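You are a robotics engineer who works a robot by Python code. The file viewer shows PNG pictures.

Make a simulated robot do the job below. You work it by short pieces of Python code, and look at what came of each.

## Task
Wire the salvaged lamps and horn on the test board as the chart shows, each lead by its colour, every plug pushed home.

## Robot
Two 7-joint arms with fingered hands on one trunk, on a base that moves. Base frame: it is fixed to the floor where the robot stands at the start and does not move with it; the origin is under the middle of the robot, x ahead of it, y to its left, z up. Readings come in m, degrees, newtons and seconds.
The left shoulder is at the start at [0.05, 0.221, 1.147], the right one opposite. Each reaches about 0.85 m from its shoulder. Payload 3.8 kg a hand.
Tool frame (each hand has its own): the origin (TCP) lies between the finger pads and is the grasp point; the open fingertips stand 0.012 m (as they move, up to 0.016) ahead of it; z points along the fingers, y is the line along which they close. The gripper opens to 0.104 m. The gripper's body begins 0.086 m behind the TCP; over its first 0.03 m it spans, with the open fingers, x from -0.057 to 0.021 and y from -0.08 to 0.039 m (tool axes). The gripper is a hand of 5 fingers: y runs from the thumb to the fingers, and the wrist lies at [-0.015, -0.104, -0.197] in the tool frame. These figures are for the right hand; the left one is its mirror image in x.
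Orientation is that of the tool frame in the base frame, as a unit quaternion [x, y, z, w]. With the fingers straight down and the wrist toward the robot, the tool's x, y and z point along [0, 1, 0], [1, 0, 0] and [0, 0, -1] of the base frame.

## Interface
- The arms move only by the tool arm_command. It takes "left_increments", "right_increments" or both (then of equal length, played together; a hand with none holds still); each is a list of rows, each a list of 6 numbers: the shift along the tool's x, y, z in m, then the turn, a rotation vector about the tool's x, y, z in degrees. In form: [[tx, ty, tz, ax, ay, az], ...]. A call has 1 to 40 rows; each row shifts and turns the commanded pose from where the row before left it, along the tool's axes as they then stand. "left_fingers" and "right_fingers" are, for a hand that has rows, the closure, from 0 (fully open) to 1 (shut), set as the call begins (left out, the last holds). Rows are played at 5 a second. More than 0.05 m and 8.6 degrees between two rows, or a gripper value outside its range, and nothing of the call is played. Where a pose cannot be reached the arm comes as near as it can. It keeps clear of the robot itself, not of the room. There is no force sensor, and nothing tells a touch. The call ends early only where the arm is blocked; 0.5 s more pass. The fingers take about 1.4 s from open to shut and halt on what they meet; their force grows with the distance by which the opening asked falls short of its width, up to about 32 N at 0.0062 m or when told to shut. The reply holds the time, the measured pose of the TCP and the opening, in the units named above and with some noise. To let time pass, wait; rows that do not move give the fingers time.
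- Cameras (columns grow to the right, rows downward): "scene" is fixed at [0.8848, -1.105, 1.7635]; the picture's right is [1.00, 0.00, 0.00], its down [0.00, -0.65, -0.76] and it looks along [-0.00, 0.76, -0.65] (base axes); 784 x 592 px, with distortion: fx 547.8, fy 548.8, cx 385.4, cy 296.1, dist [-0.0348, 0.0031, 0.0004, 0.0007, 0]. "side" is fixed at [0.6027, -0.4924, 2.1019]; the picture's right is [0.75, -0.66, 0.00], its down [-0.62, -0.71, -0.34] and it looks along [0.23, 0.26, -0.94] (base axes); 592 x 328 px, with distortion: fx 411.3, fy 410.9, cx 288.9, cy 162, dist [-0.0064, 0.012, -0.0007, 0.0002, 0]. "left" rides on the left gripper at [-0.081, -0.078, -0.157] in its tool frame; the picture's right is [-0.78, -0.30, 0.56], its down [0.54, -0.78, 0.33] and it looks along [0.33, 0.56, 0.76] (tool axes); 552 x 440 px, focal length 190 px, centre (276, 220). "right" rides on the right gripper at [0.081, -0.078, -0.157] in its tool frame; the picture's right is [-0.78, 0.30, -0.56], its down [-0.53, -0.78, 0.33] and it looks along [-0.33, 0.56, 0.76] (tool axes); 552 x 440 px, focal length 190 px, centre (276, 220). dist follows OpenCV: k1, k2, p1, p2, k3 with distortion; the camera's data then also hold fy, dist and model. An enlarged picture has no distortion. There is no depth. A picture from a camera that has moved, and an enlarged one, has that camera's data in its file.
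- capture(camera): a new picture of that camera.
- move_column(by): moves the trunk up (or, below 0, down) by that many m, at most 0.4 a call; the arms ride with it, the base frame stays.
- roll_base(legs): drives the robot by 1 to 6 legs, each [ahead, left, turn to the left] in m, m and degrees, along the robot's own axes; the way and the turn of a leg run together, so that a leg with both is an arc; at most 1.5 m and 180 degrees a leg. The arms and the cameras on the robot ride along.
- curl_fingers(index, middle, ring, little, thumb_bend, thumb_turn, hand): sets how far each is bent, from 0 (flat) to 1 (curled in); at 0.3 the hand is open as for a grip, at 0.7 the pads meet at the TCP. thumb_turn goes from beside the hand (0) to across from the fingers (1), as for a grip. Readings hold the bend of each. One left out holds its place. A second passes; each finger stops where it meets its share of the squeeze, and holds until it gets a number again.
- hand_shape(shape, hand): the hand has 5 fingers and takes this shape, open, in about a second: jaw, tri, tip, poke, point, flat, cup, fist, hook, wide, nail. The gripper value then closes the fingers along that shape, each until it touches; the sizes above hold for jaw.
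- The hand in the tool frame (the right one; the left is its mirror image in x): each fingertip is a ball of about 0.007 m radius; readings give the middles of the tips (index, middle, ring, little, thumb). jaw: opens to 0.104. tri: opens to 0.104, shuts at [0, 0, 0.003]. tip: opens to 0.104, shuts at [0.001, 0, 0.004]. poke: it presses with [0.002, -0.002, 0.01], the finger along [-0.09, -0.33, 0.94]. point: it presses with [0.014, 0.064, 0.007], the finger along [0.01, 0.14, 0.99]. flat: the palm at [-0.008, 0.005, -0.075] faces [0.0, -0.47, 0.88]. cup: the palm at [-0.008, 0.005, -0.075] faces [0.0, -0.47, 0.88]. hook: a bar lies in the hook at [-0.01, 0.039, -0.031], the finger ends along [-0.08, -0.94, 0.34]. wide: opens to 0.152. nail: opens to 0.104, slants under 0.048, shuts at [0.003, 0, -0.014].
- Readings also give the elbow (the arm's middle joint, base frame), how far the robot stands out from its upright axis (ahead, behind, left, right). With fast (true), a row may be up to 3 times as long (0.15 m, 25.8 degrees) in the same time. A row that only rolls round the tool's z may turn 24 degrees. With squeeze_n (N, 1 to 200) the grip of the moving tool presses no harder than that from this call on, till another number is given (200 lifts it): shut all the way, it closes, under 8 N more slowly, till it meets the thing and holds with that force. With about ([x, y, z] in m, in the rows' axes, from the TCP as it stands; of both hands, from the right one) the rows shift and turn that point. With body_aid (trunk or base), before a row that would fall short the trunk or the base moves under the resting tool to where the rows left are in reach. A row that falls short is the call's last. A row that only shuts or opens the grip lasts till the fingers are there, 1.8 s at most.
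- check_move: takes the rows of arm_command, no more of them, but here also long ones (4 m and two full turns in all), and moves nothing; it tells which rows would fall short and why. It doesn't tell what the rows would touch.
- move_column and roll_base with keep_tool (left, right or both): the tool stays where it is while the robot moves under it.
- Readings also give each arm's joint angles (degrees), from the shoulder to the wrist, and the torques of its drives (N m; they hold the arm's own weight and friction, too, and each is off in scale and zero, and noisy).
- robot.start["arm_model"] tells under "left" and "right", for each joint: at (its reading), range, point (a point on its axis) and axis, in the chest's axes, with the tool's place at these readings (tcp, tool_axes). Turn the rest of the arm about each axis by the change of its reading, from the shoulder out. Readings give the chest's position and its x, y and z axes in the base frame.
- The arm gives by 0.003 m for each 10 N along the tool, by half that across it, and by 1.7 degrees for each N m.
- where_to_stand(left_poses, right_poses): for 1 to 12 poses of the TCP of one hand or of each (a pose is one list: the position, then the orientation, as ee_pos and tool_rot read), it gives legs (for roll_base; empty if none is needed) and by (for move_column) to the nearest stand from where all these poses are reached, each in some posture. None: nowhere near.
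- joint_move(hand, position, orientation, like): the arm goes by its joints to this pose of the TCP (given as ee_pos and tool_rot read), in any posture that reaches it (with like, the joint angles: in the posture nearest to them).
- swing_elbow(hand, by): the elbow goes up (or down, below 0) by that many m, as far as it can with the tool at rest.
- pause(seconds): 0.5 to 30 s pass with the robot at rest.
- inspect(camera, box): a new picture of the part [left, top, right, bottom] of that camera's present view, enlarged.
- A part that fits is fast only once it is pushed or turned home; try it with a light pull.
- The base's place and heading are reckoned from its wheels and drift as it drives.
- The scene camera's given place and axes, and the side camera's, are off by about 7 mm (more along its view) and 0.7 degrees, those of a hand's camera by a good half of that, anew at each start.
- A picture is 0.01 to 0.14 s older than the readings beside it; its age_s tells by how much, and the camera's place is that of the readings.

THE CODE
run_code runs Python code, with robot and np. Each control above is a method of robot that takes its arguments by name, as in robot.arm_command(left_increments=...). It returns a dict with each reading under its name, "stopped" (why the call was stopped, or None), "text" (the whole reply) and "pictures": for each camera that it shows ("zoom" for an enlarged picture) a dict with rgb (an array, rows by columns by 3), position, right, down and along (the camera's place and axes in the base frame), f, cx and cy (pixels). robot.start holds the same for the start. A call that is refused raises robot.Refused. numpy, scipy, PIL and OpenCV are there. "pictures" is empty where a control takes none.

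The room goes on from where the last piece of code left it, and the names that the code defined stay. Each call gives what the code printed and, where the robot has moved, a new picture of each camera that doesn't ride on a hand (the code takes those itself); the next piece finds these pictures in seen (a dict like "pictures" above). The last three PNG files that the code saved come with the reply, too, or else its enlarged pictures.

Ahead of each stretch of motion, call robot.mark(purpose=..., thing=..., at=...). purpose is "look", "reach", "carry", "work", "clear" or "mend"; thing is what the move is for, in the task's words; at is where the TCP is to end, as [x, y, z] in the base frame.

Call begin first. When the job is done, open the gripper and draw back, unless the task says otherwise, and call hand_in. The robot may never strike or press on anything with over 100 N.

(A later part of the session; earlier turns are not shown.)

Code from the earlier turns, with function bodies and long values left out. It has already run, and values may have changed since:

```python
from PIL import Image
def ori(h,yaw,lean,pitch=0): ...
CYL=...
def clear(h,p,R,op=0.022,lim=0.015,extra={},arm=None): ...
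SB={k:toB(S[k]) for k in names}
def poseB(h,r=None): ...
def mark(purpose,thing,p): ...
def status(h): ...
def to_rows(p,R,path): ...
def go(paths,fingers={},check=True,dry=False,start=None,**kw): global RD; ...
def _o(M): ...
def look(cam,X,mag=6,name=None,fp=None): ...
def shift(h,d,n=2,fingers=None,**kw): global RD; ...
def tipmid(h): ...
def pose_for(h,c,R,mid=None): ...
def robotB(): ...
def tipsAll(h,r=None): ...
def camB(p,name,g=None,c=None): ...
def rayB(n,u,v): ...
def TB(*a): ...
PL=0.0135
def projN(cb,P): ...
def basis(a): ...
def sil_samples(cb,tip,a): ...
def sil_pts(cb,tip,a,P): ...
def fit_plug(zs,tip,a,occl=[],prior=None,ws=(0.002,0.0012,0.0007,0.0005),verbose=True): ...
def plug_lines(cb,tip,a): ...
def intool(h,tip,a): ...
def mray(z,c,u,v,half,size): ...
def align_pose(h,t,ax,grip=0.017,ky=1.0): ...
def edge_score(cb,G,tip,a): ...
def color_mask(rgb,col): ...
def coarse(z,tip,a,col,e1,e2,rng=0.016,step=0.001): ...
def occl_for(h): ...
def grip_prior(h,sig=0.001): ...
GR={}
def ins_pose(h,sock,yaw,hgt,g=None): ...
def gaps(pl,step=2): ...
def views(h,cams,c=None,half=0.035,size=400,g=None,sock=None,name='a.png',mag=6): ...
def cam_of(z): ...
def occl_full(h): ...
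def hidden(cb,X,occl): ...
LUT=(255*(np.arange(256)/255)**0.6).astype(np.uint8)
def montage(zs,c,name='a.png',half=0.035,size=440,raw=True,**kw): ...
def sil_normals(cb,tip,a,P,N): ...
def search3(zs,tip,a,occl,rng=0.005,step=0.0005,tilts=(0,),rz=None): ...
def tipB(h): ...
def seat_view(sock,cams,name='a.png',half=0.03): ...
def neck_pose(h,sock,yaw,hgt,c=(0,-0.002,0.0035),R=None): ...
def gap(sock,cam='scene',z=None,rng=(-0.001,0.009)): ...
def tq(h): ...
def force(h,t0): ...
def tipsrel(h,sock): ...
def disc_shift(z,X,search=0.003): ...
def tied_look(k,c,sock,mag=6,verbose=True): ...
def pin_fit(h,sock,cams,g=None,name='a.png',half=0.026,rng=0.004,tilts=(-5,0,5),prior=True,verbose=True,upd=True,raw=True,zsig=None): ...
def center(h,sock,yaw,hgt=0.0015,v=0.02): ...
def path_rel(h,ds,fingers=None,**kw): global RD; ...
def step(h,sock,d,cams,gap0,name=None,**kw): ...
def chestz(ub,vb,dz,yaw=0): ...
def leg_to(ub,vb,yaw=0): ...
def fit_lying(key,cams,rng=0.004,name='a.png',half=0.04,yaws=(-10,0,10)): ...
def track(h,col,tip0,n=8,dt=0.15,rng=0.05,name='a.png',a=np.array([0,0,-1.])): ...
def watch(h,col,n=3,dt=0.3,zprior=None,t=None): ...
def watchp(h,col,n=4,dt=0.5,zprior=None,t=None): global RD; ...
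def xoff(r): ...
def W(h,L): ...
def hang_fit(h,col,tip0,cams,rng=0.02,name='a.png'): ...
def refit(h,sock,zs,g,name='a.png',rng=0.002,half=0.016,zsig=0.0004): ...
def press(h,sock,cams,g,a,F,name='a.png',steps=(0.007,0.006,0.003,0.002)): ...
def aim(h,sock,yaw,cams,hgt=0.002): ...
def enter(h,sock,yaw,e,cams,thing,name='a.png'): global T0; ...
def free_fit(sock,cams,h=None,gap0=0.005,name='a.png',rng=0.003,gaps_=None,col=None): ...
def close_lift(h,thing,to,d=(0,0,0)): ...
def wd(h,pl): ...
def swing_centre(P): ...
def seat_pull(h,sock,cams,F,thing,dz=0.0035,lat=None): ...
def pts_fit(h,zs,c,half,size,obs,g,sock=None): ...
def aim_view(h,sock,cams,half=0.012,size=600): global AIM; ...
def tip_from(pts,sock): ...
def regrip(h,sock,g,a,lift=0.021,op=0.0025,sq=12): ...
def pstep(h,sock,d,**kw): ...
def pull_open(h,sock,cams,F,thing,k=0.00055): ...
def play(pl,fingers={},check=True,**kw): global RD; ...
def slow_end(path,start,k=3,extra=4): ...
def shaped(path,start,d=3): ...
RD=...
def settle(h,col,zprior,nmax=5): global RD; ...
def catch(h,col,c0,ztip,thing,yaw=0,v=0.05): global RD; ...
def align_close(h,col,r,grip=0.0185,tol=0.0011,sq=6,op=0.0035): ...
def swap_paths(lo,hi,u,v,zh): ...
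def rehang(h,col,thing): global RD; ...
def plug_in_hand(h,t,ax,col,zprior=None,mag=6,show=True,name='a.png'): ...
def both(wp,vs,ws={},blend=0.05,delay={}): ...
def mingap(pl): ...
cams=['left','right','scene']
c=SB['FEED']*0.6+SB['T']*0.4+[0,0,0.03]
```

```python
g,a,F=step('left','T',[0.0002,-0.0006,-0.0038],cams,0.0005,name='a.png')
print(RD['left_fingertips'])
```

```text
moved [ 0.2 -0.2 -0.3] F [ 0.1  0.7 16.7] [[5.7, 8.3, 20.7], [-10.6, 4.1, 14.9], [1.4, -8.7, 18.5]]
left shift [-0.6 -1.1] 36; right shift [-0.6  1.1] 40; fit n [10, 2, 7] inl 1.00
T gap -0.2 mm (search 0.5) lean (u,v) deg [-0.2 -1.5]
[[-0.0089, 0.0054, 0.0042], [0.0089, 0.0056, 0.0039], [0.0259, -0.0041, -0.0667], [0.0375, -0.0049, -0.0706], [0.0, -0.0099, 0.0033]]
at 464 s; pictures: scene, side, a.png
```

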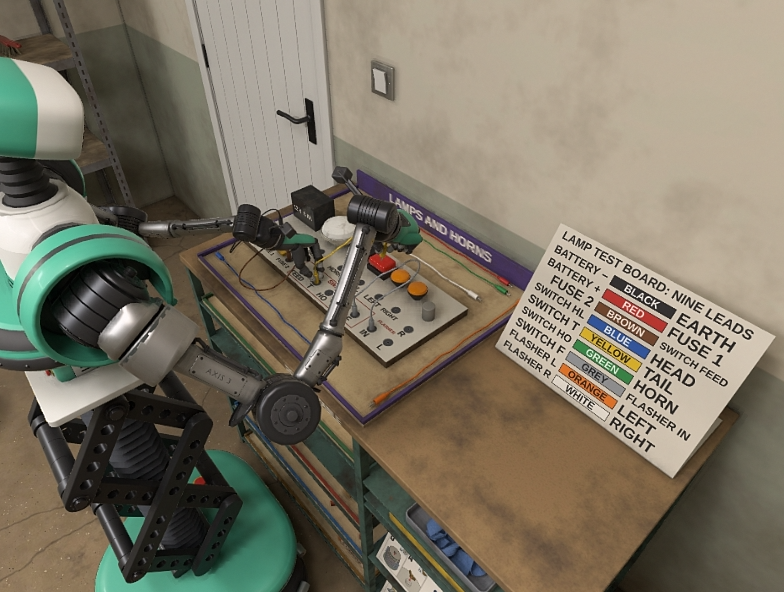

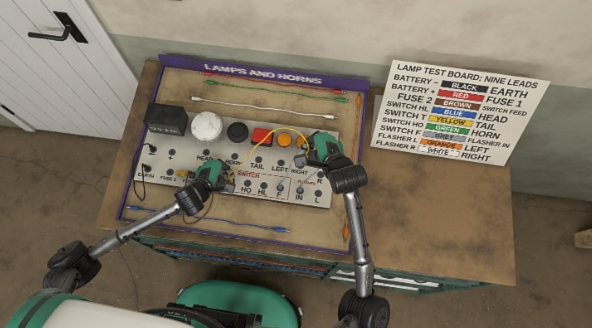

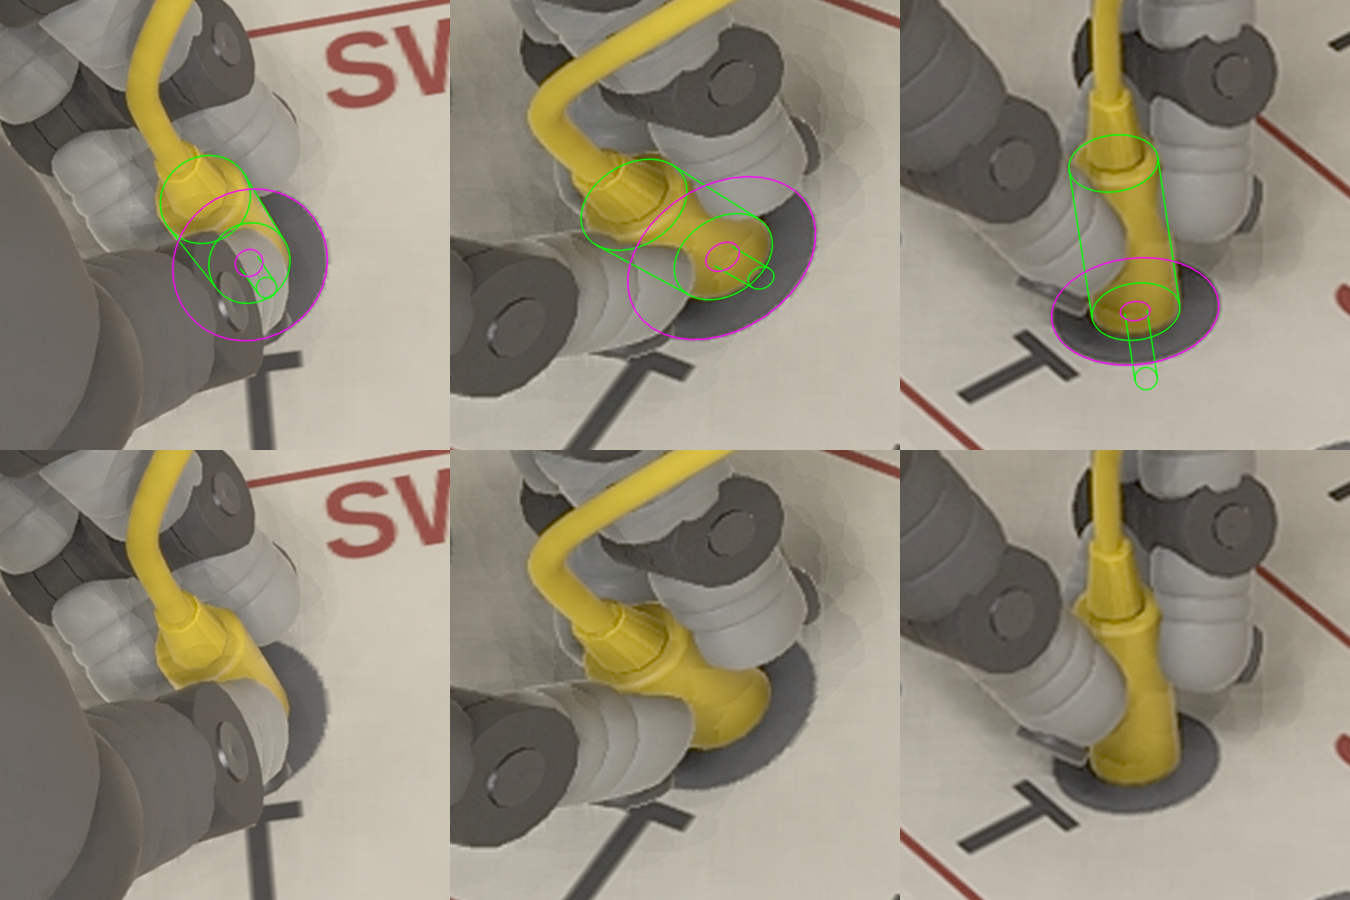

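```python
def cmp_seat(socks,cam='scene',half=0.014,size=340,name='a.png'):
    tiles=[]
    for s in socks:
        X=SB[s]; z=look(cam,X+[0,0,0.005],6)
        montage([z],X+[0,0,0.005],name='tmp.png',half=half,size=size,plugs=[(X-[0,0,PL],np.array([0,0,-1.]))],socks=[X]); tiles.append(np.array(Image.open('tmp.png')))
    Image.fromarray(np.hstack(tiles)).save(name)
    import os; os.remove('tmp.png')
cmp_seat(['T','FUSE2','F','IN'])
```

```text
at 464 s; pictures: a.png
```

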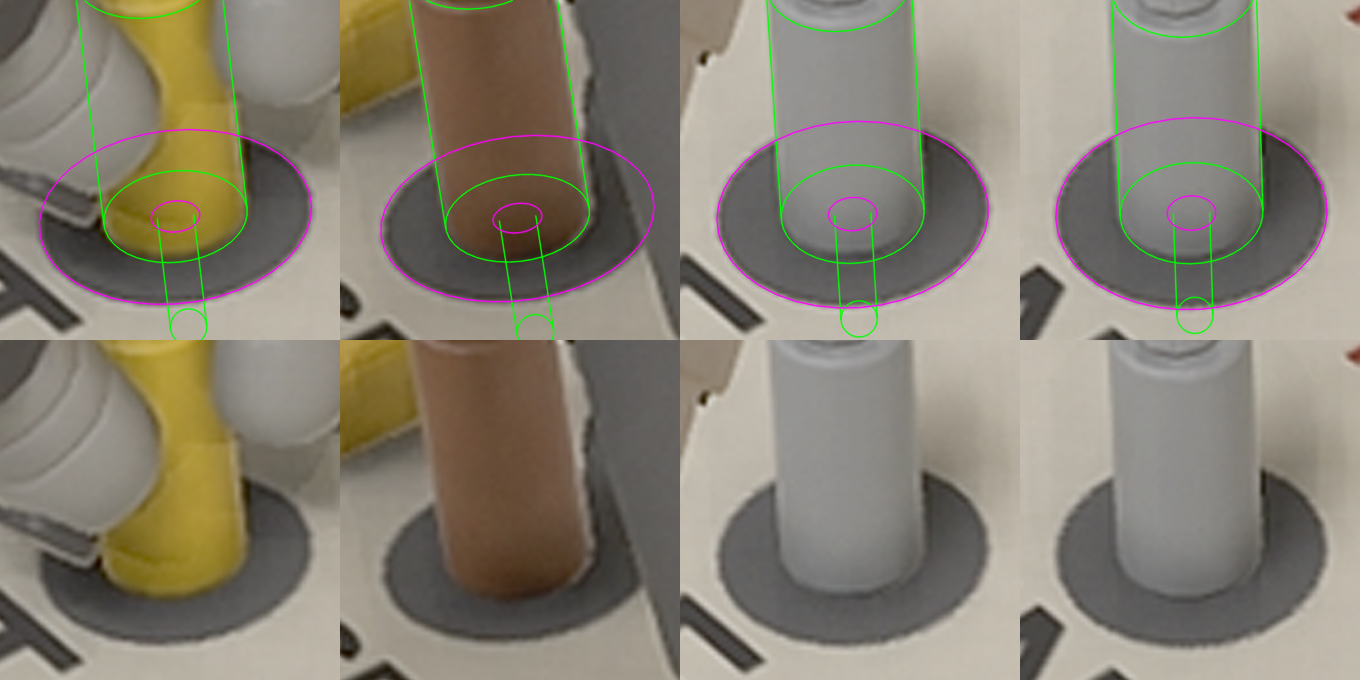

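```python
g,a=pull_open('left','T',cams,F,'yellow lead plug in T',k=0.00055)
print(RD['left_fingertips'])
```

```text
pull [-0.6  2.5 -5.4] [[4.2, 9.1, 18.6], [-11.4, 4.1, 13.0], [-0.4, -9.3, 17.4]]
0.0301
left shift [-0.7 -0.2] 51; right shift [-0.8  1.1] 69; fit n [15, 27, 19] inl 0.99
T gap -0.2 mm (search -0.5) lean (u,v) deg [-1.7  0.9]
[[-0.0093, 0.0214, 0.0043], [0.0091, 0.0221, 0.0045], [0.0243, -0.007, -0.0524], [0.0359, -0.0076, -0.0601], [0.0002, -0.0219, 0.003]]
at 467 s; pictures: scene, side, a.png
```

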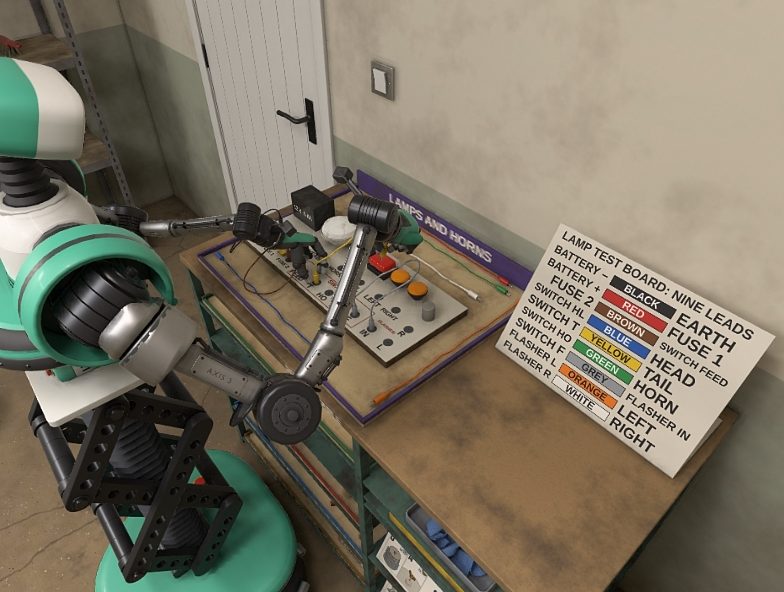

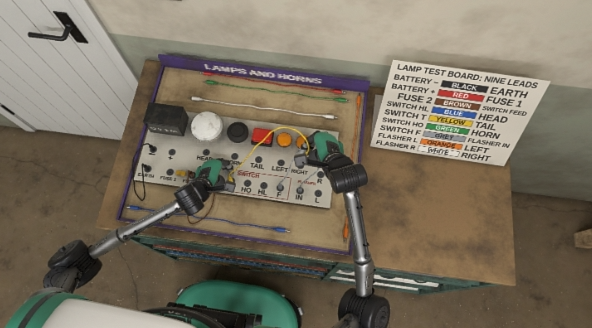

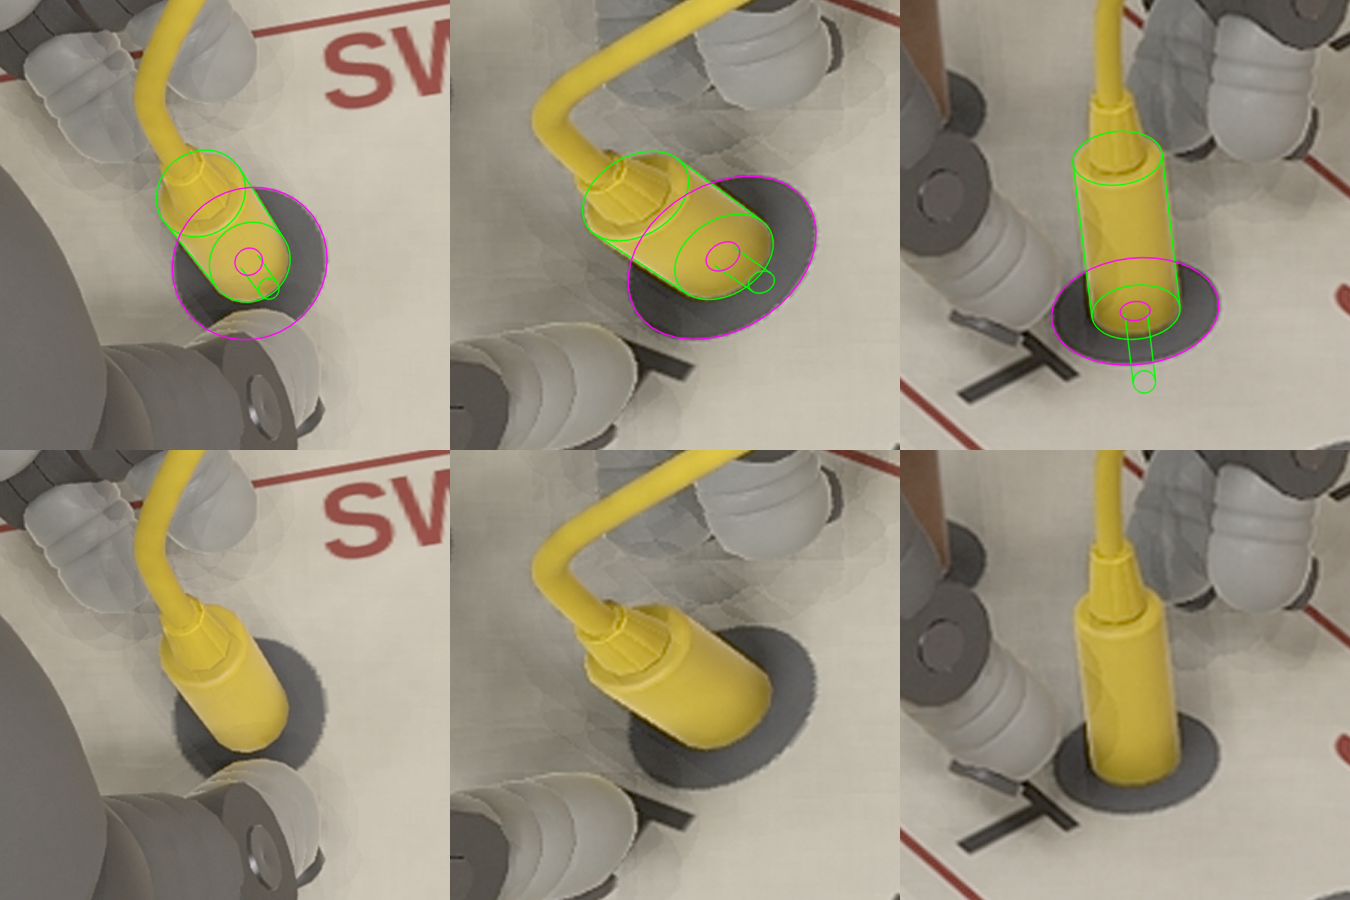

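```python
z1=look('scene',[0.13,-0.05,1.02],4); z2=look('side',[0.15,-0.03,1.02],4)
Image.fromarray(LUT[z1['rgb']]).save('a.png'); Image.fromarray(LUT[z2['rgb']]).save('b.png')
r=robot.capture(camera='right'); Image.fromarray(LUT[r['pictures']['right']['rgb']]).resize((1104,880)).save('c.png')
```

```text
at 467 s; pictures: a.png, b.png, c.png
```

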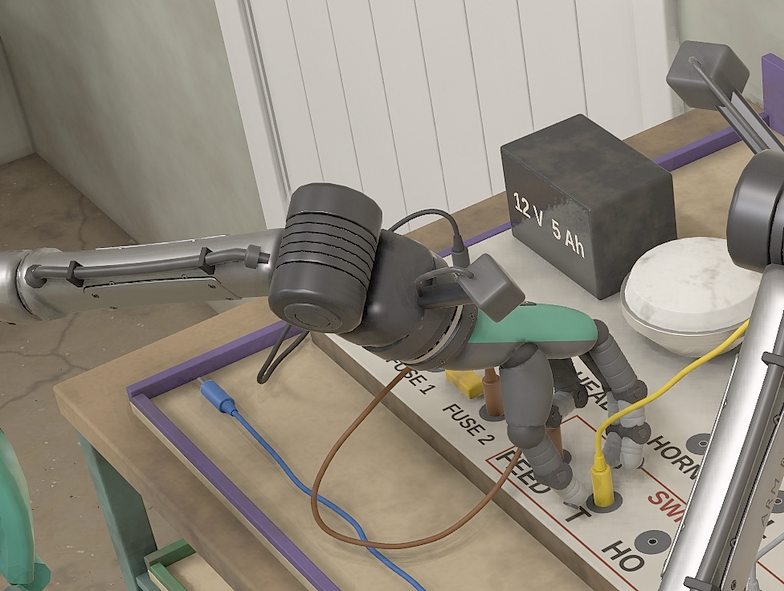

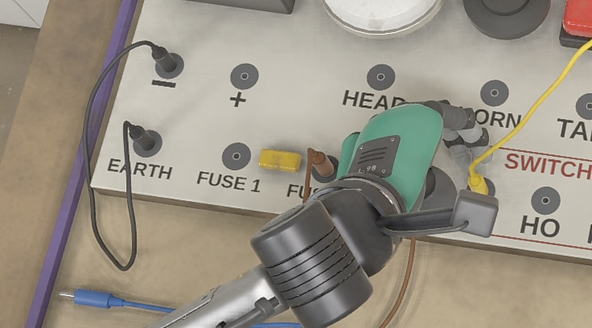

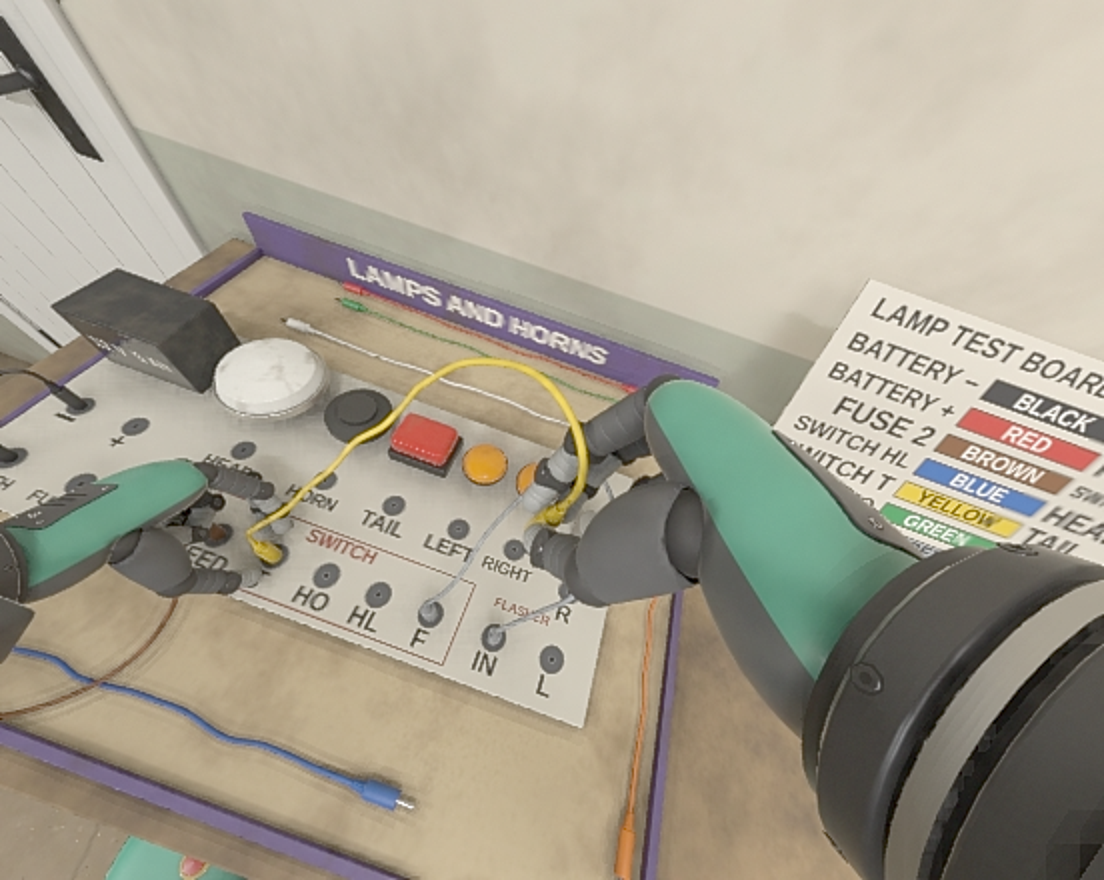

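```python
CYL.pop('brownloop',None)
pl0,Rl0=poseB('left'); pr0,Rr0=poseB('right')
tgt=ins_pose('right','TAIL',45,0.013)
wp={'left':[(pl0+[-0.010,0,0.045],Rl0),(np.array([0.205,0.02,1.04]),ori('left',5,0)),(np.array([0.135,0.055,1.075]),ori('left',0,-25))],
    'right':[(np.array([0.385,0.06,1.085]),ori('right',22,-12)),(tgt[0]+[0.002,0,0.05],tgt[1]),tgt]}
pl=both(wp,{'left':0.09,'right':0.10},ws={'left':30,'right':30},delay={'right':4})
print(len(pl['left'])); mingap(pl)
for h in pl: print(h,[clear(h,*x,0.028 if h=='left' else 0.012,lim=0.012) for x in pl[h][::3]]); print(wd(h,pl[h][::3])[1])
rows={h:to_rows(*poseB(h),pl[h]) for h in pl}
print(robot.check_move(**{h+'_increments':rows[h][:40] for h in pl})['text'][:300])
```

```text
19
min gap 0.098 dist [0.29, 0.28, 0.27, 0.25, 0.23, 0.22, 0.22, 0.21, 0.22, 0.23]
left [[], [], [], [], [], [], []]
[0.416, 0.401, 0.411, 0.409, 0.42, 0.422, 0.422]
right [[], [], [], [], [], [], []]
[0.411, 0.411, 0.422, 0.45, 0.477, 0.502, 0.509]
every row is in reach
left fingertips at the last pose, as now bent (base frame): [[0.704, 0.034, 1.073], [0.695, 0.047, 1.066], [0.648, 0.058, 1.11], [0.639, 0.068, 1.112], [0.666, 0.013, 1.07]]
right fingertips at the last pose, as now bent (base frame): [[0.815, -0.099, 0.957], [0.833, -0.098, 0.
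at 467 s; pictures: scene, side
```

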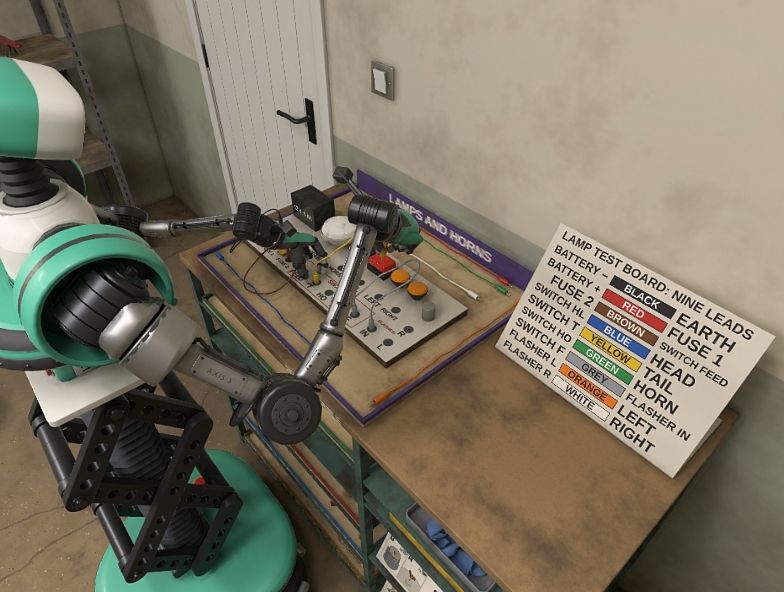

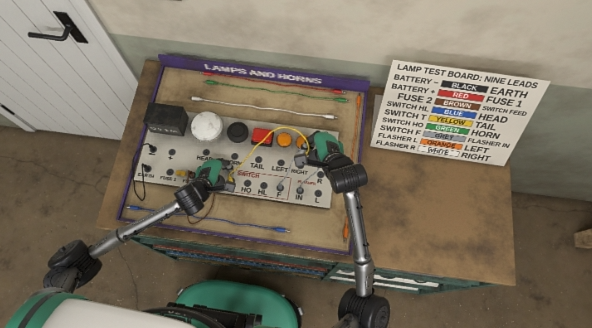

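```python
mark('carry','yellow lead plug to TAIL',tgt[0]); print(play(pl)); status('left'); status('right')
cams=['right','left','scene','side']
tip,a,zs=pin_fit('right','TAIL',cams,rng=0.005,tilts=(-12,-8,-4,0,4,8,12))
```

```text
True
left p [0.1343 0.0548 1.075 ] q [40.5, 38.3, -29.5, 106.1, 49.3, -74.2, 45.7] elb [-0.128 -0.298  1.112] op 0.03 tips [-0.0093, 0.0214, 0.0043] [0.0002, -0.0219, 0.003] stop None
right p [0.329  0.079  0.9611] q [42.8, 21.8, -35.7, 81.4, 54.2, -67.3, -15.1] elb [ 0.579 -0.274  1.085] op 0.007 tips [0.0081, 0.0075, 0.0033] [-0.0003, -0.0112, 0.0019] stop None
right [-0.7 -0.7] 71; left [-0.3  1.2] 82; fit n [17, 14, 18, 4] inl 0.93
right tip [-9.3 -2.9 37.1] axis [-0.217 -0.113  0.97 ] tilt 14.1 at tips xy [-1.8  1. ] grip from front 21.1 | board tip [0.3338 0.0829 0.9232] axis [ 0.135  0.057 -0.989]
  pin - socket (mm) [4.69 3.18 8.6 ] lean (u,v) [-7.7 -3.3]
at 471 s; pictures: scene, side, a.png
```

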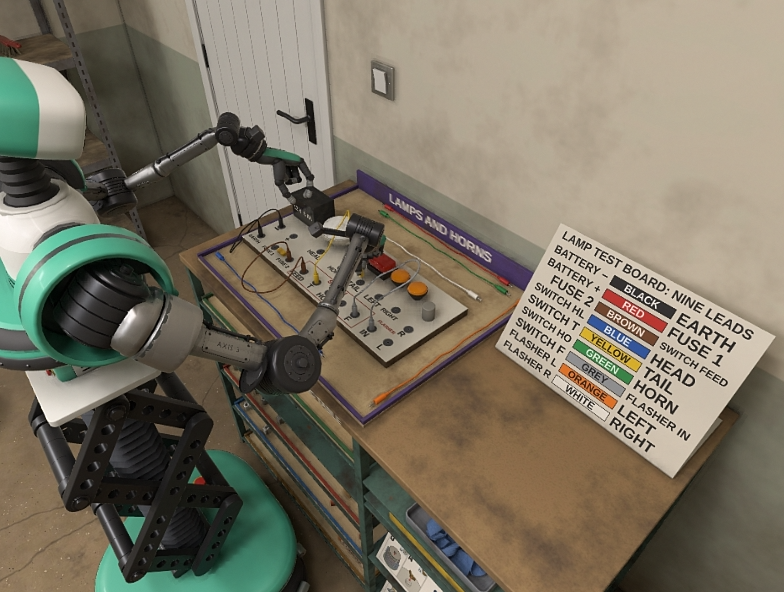

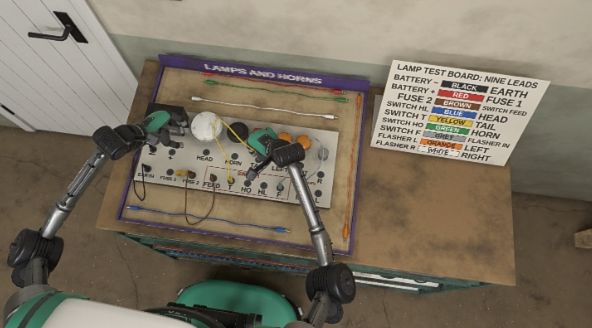

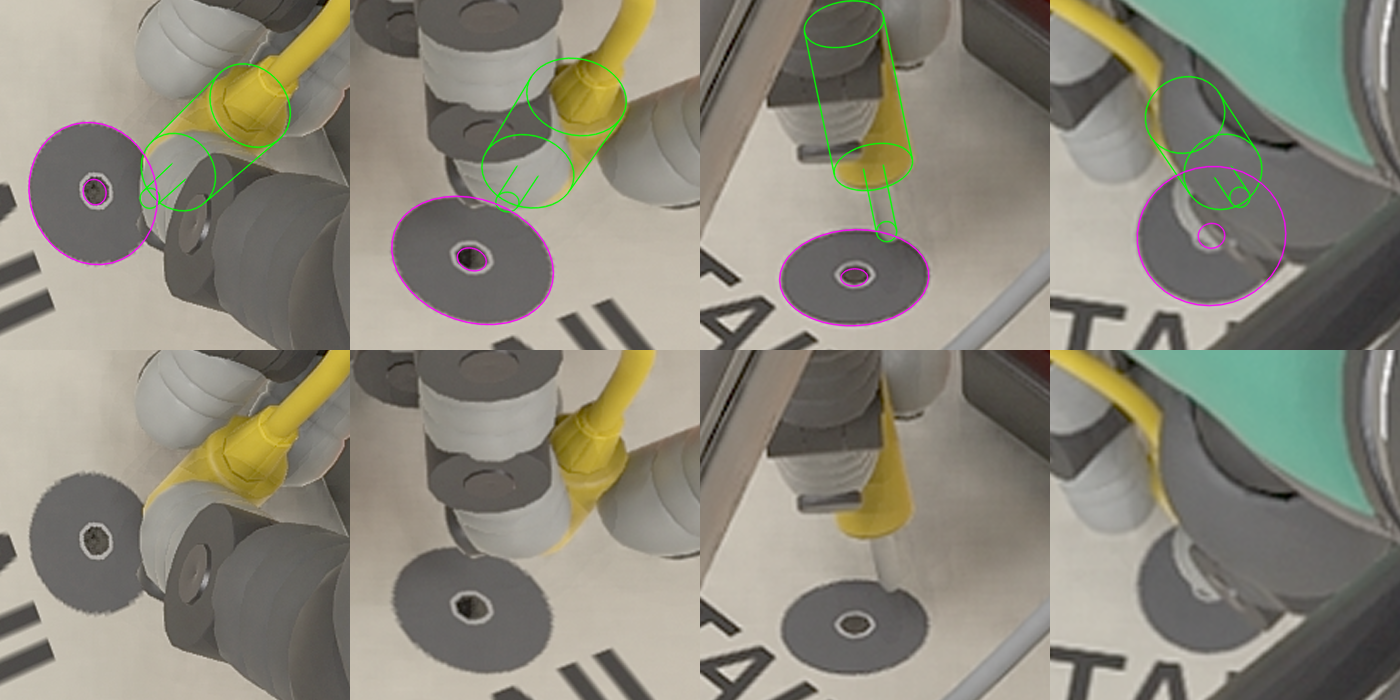

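```python
t_,ax_=GR['right']
# the pin is seen 0.6 mm further along the scene picture's right
p,R=poseB('right'); rs=cam_of(zs[2])['right']; tipc=tip+rs*0.0005; c0=tip-a*0.028; ac=(tipc-c0)/np.linalg.norm(tipc-c0); GR['right']=intool('right',tipc,ac)
for yaw in (20,28,35): print(yaw,clear('right',*ins_pose('right','TAIL',yaw,-PL),0.012,lim=0.016))
tg=ins_pose('right','TAIL',28,0.005); mark('carry','yellow lead plug to TAIL',tg[0])
print(go({'right':[tg]},v=0.02,w=16)); status('right')
tip,a,zs=pin_fit('right','TAIL',['right','left','scene'],rng=0.003,tilts=(-4,-2,0,2,4))
```

```text
right tip [-9.8 -2.9 37.1] axis [-0.234 -0.111  0.966] tilt 15.0 at tips xy [-1.7  1. ] grip from front 21.2 | board tip [0.3342 0.0833 0.9232] axis [ 0.146  0.071 -0.987]
20 [(13, 'mid', 'tail'), (13, 'ring', 'tail'), (14, 'thtip', 'board'), (16, 'idxtip', 'board')]
28 [(11, 'wrist', 'greyloop'), (12, 'ring', 'tail'), (13, 'mid', 'tail'), (14, 'palm', 'greyloop'), (14, 'thtip', 'board'), (16, 'idxtip', 'board')]
35 [(1, 'wrist', 'greyloop'), (10, 'palm', 'greyloop'), (11, 'ring', 'tail'), (13, 'mid', 'tail'), (14, 'thtip', 'board'), (16, 'idxtip', 'board')]
True
right p [0.3287 0.0772 0.9583] q [35.5, 22.1, -31.3, 87.8, 46.1, -62.3, 4.5] elb [ 0.581 -0.297  1.065] op 0.007 tips [0.0081, 0.0075, 0.0033] [-0.0003, -0.0112, 0.0019] stop None
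right [-0.8  0.1] 51; left [-0.3  1.2] 73; fit n [16, 18, 21] inl 0.95
right tip [-9.8 -2.1 37.4] axis [-0.229 -0.099  0.968] tilt 14.4 at tips xy [-1.8  1.4] grip from front 21.5 | board tip [0.3284 0.0796 0.9197] axis [-0.009  0.009 -1.   ]
  pin - socket (mm) [-0.8  -0.2   5.03] lean (u,v) [ 0.5 -0.5]
at 473 s; pictures: scene, side, a.png
```

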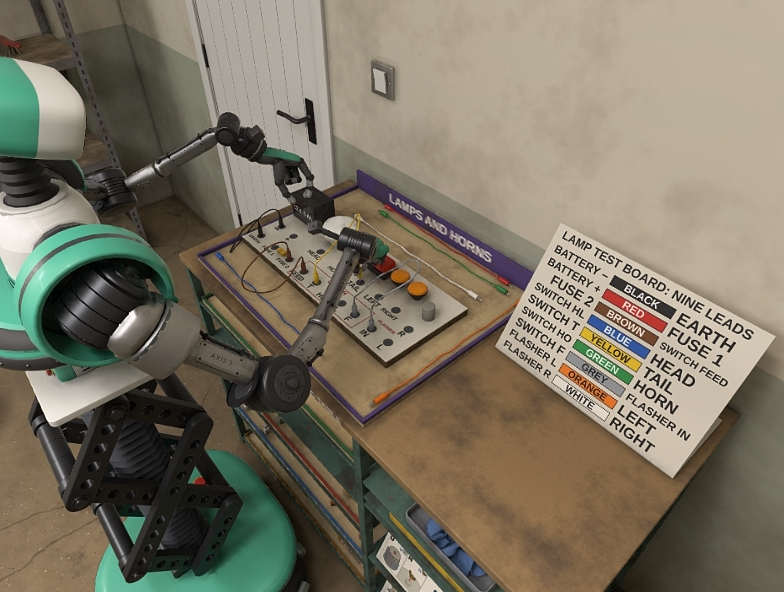

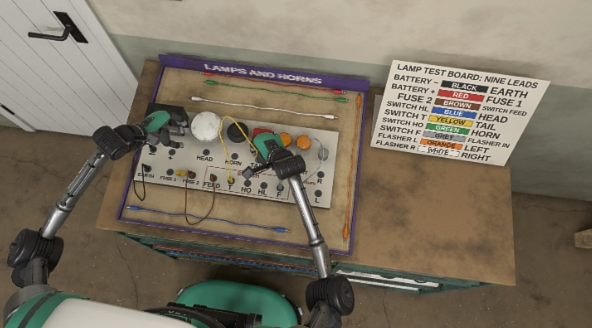

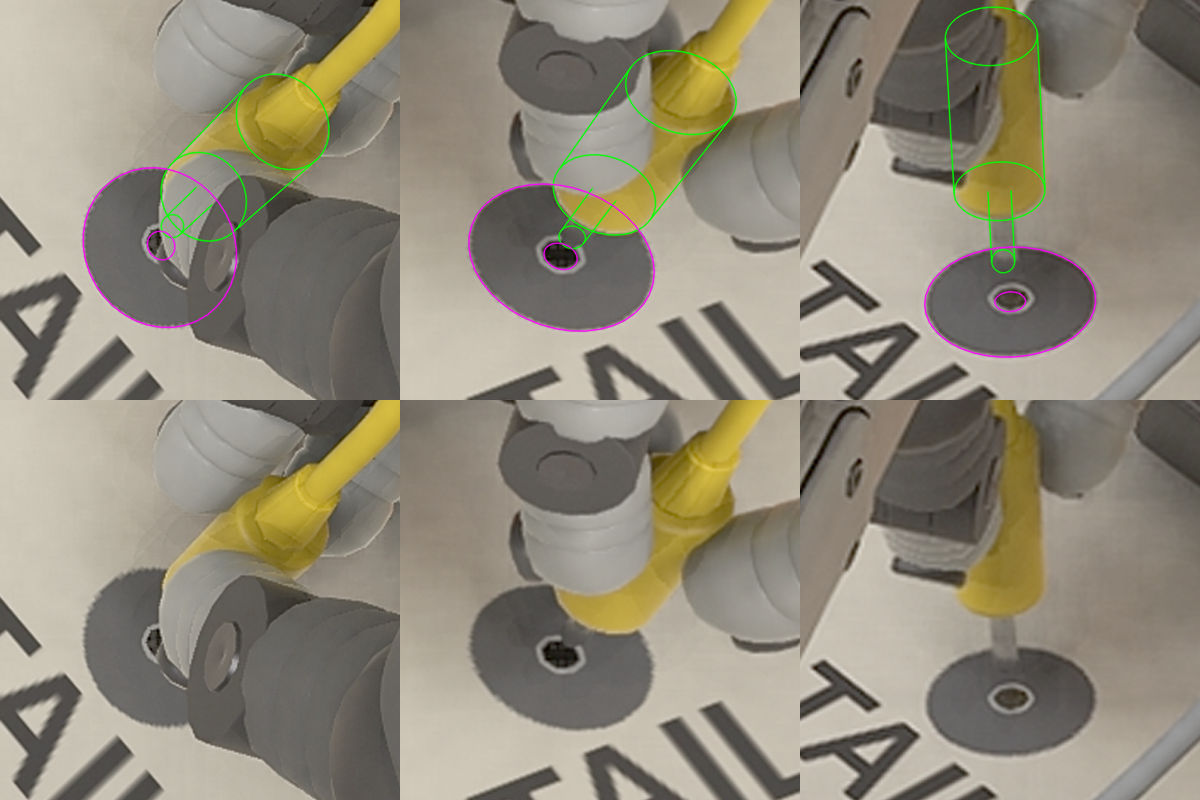

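```python
cams=['right','left','scene']
e=np.array([-0.0007,-0.0001,0.0050])
g,a,F=enter('right','TAIL',28,e,cams,'yellow lead plug into TAIL')
```

```text
F [ 0.5 -0.   2.9] [[-9.7, -2.8, 31.3], [2.5, 8.6, 28.6], [5.4, -14.1, 29.6]]
right shift [-1.2  1.2] 46; left shift [-0.4  1.3] 59; fit n [8, 13, 11] inl 0.98
TAIL gap 9.3 mm (search 8.5) lean (u,v) deg [-0.3 -1.8]
at 475 s; pictures: scene, side, a.png
```

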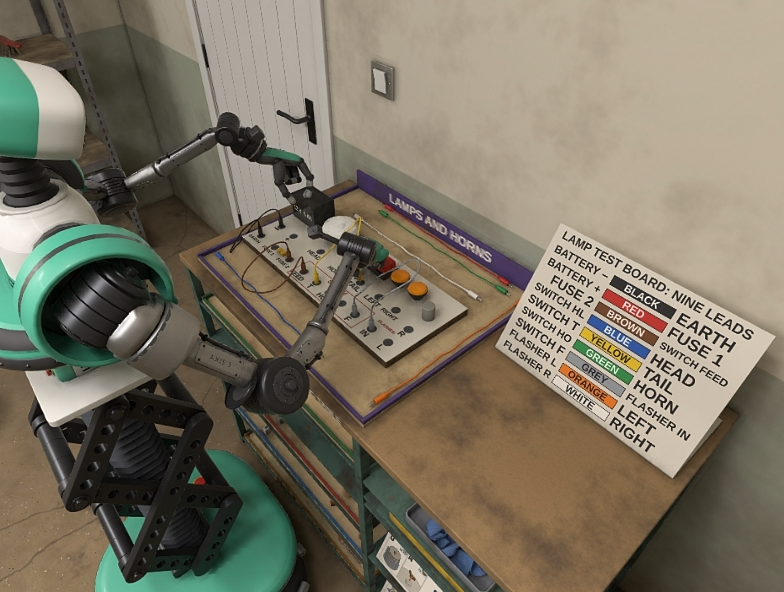

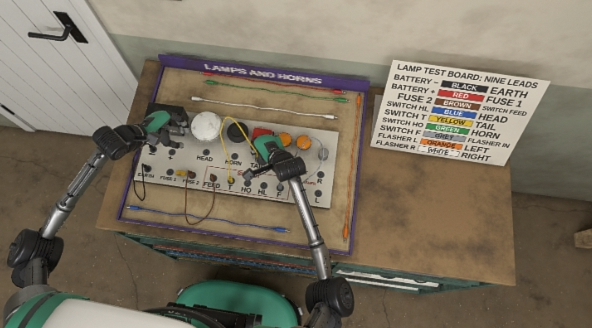

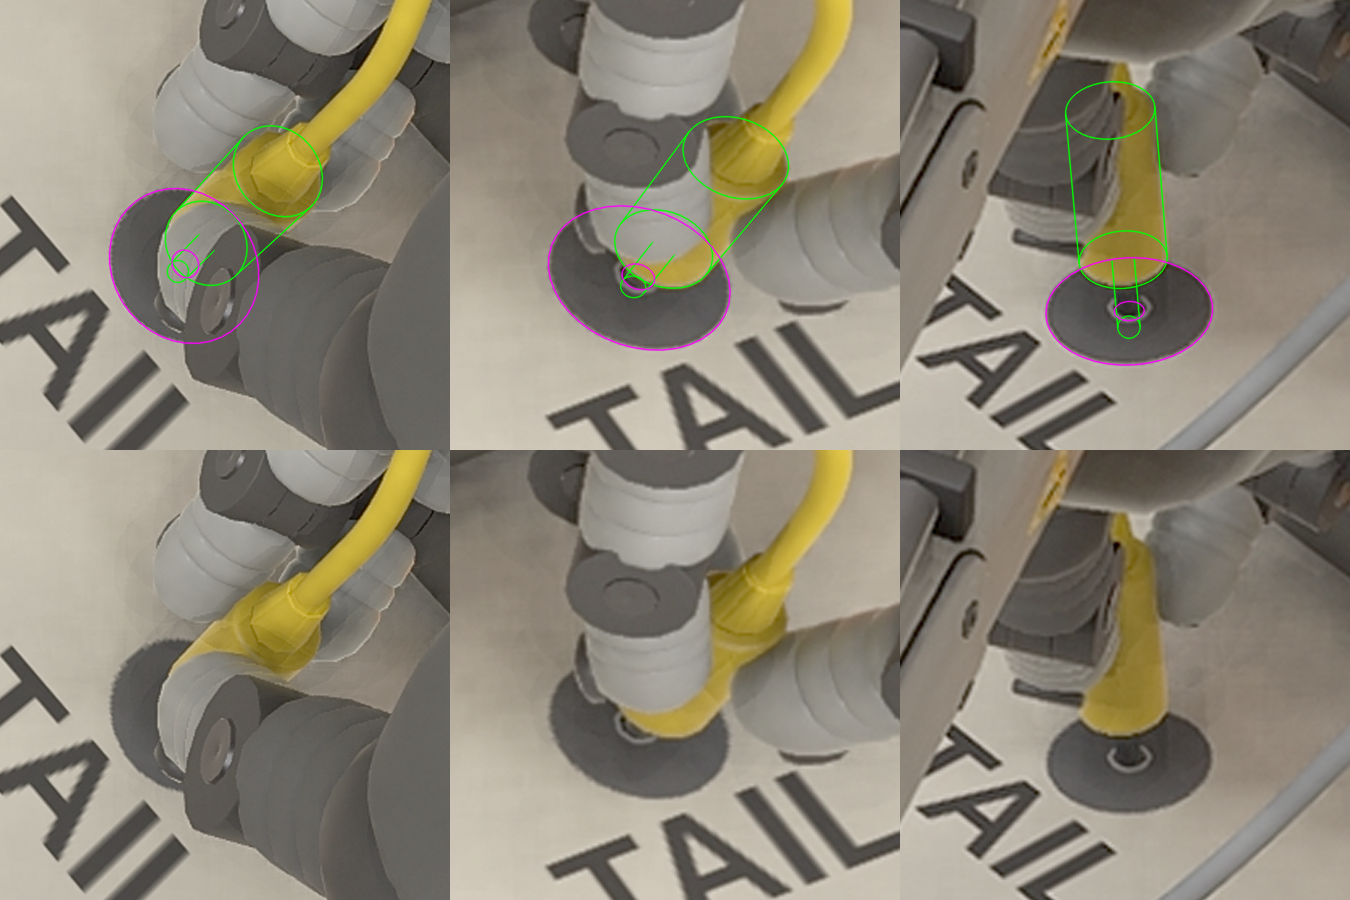

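```python
g,a,F=step('right','TAIL',[0.0001,0.0002,-0.008],cams,0.005,name='a.png',fingers=1,squeeze_n=10)
print(RD['right_fingertips'])
```

```text
moved [ 0.2  1.9 -5.8] F [ 2.6 -2.4  7.5] [[-8.4, -3.7, 26.3], [3.0, 10.0, 22.2], [2.4, -10.5, 24.5]]
right shift [-0.6  0.9] 39; left shift [-0.4 -0.3] 59; fit n [9, 11] inl 0.97
TAIL gap 4.8 mm (search 4.5) lean (u,v) deg [-1.6  4.4]
[[0.0083, 0.003, 0.003], [-0.0088, 0.0094, 0.0039], [-0.0239, -0.0045, -0.0647], [-0.0374, -0.0047, -0.0693], [0.0018, -0.0082, 0.002]]
at 476 s; pictures: scene, side, a.png
```

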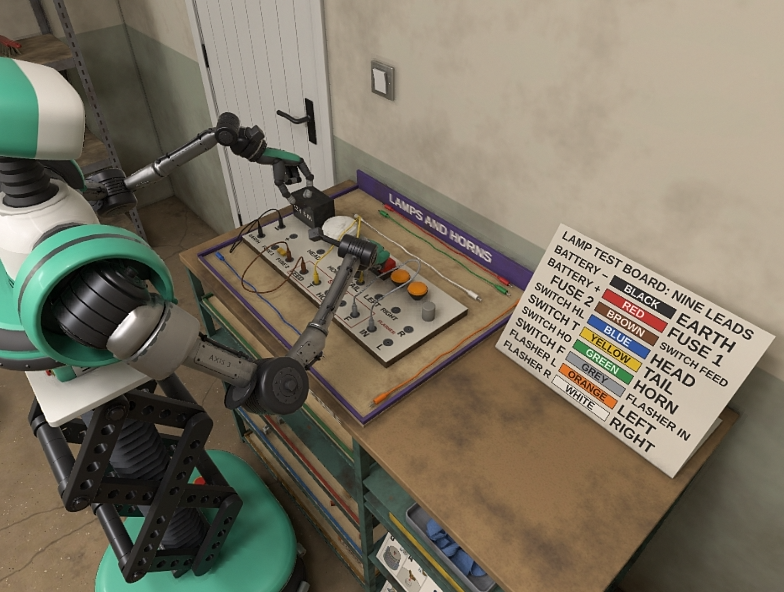

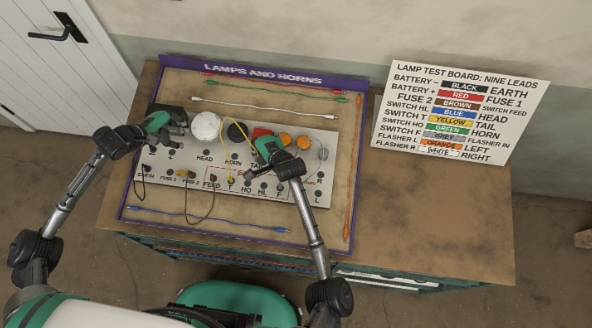

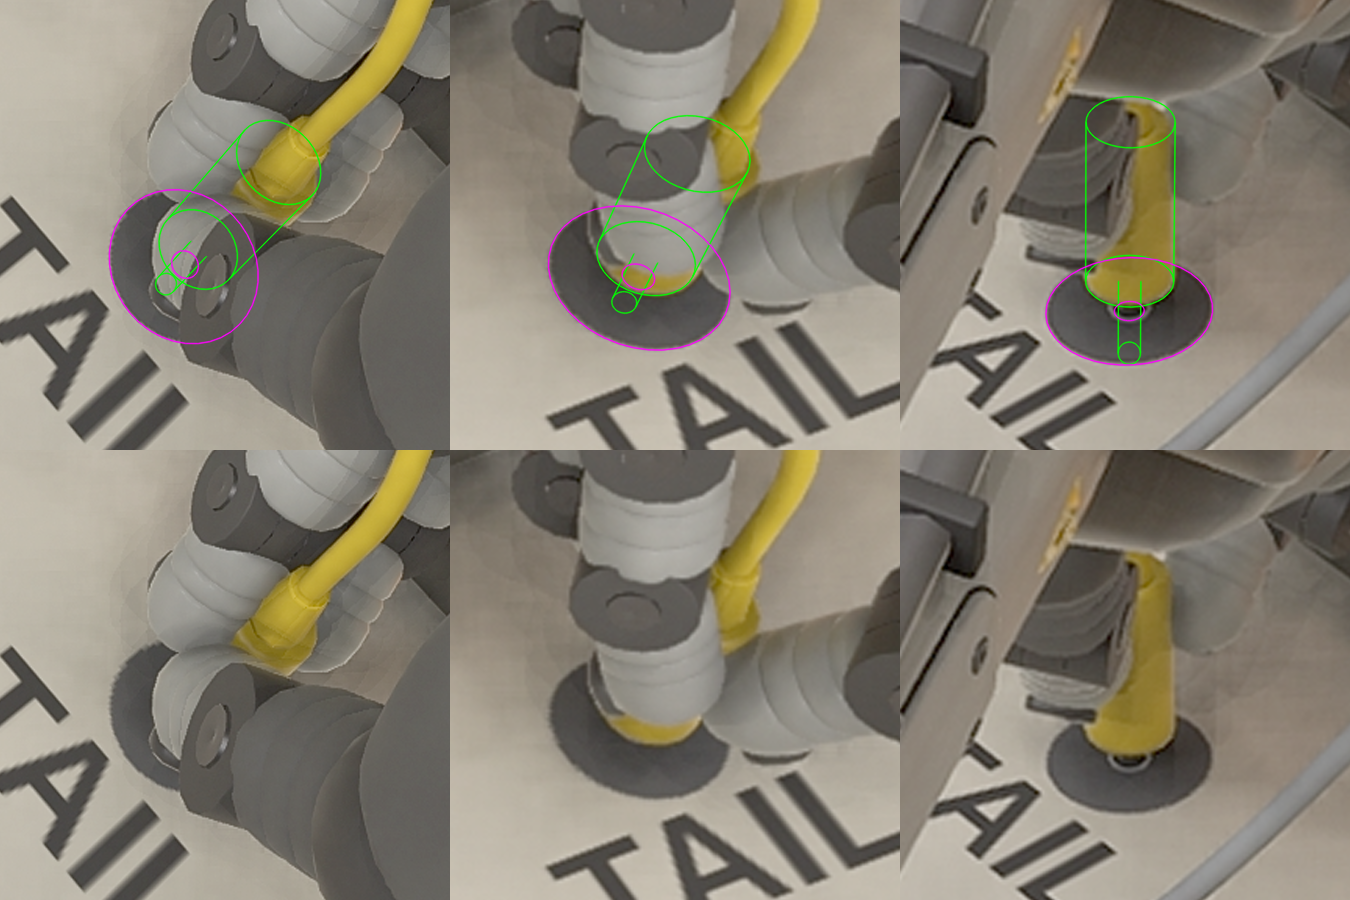

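```python
g,a,F=step('right','TAIL',[0.0014,-0.0018,-0.0055],cams,0.003,name='a.png')
print(RD['right_fingertips'])
```

```text
moved [ 1.9 -1.  -3.7] F [ 0.3  2.2 10.1] [[-6.4, -4.1, 23.9], [4.2, 11.2, 18.8], [3.7, -10.8, 20.9]]
right shift [-1.8  0.2] 30; left shift [-0.3 -0.4] 56; fit n [5, 11, 14] inl 0.95
TAIL gap 3.4 mm (search 3.5) lean (u,v) deg [-0.9  1.5]
[[0.0082, 0.0036, 0.0017], [-0.0092, 0.0117, 0.0039], [-0.0239, -0.0045, -0.0647], [-0.0374, -0.0047, -0.0693], [0.002, -0.0073, 0.002]]
at 477 s; pictures: scene, side, a.png
```

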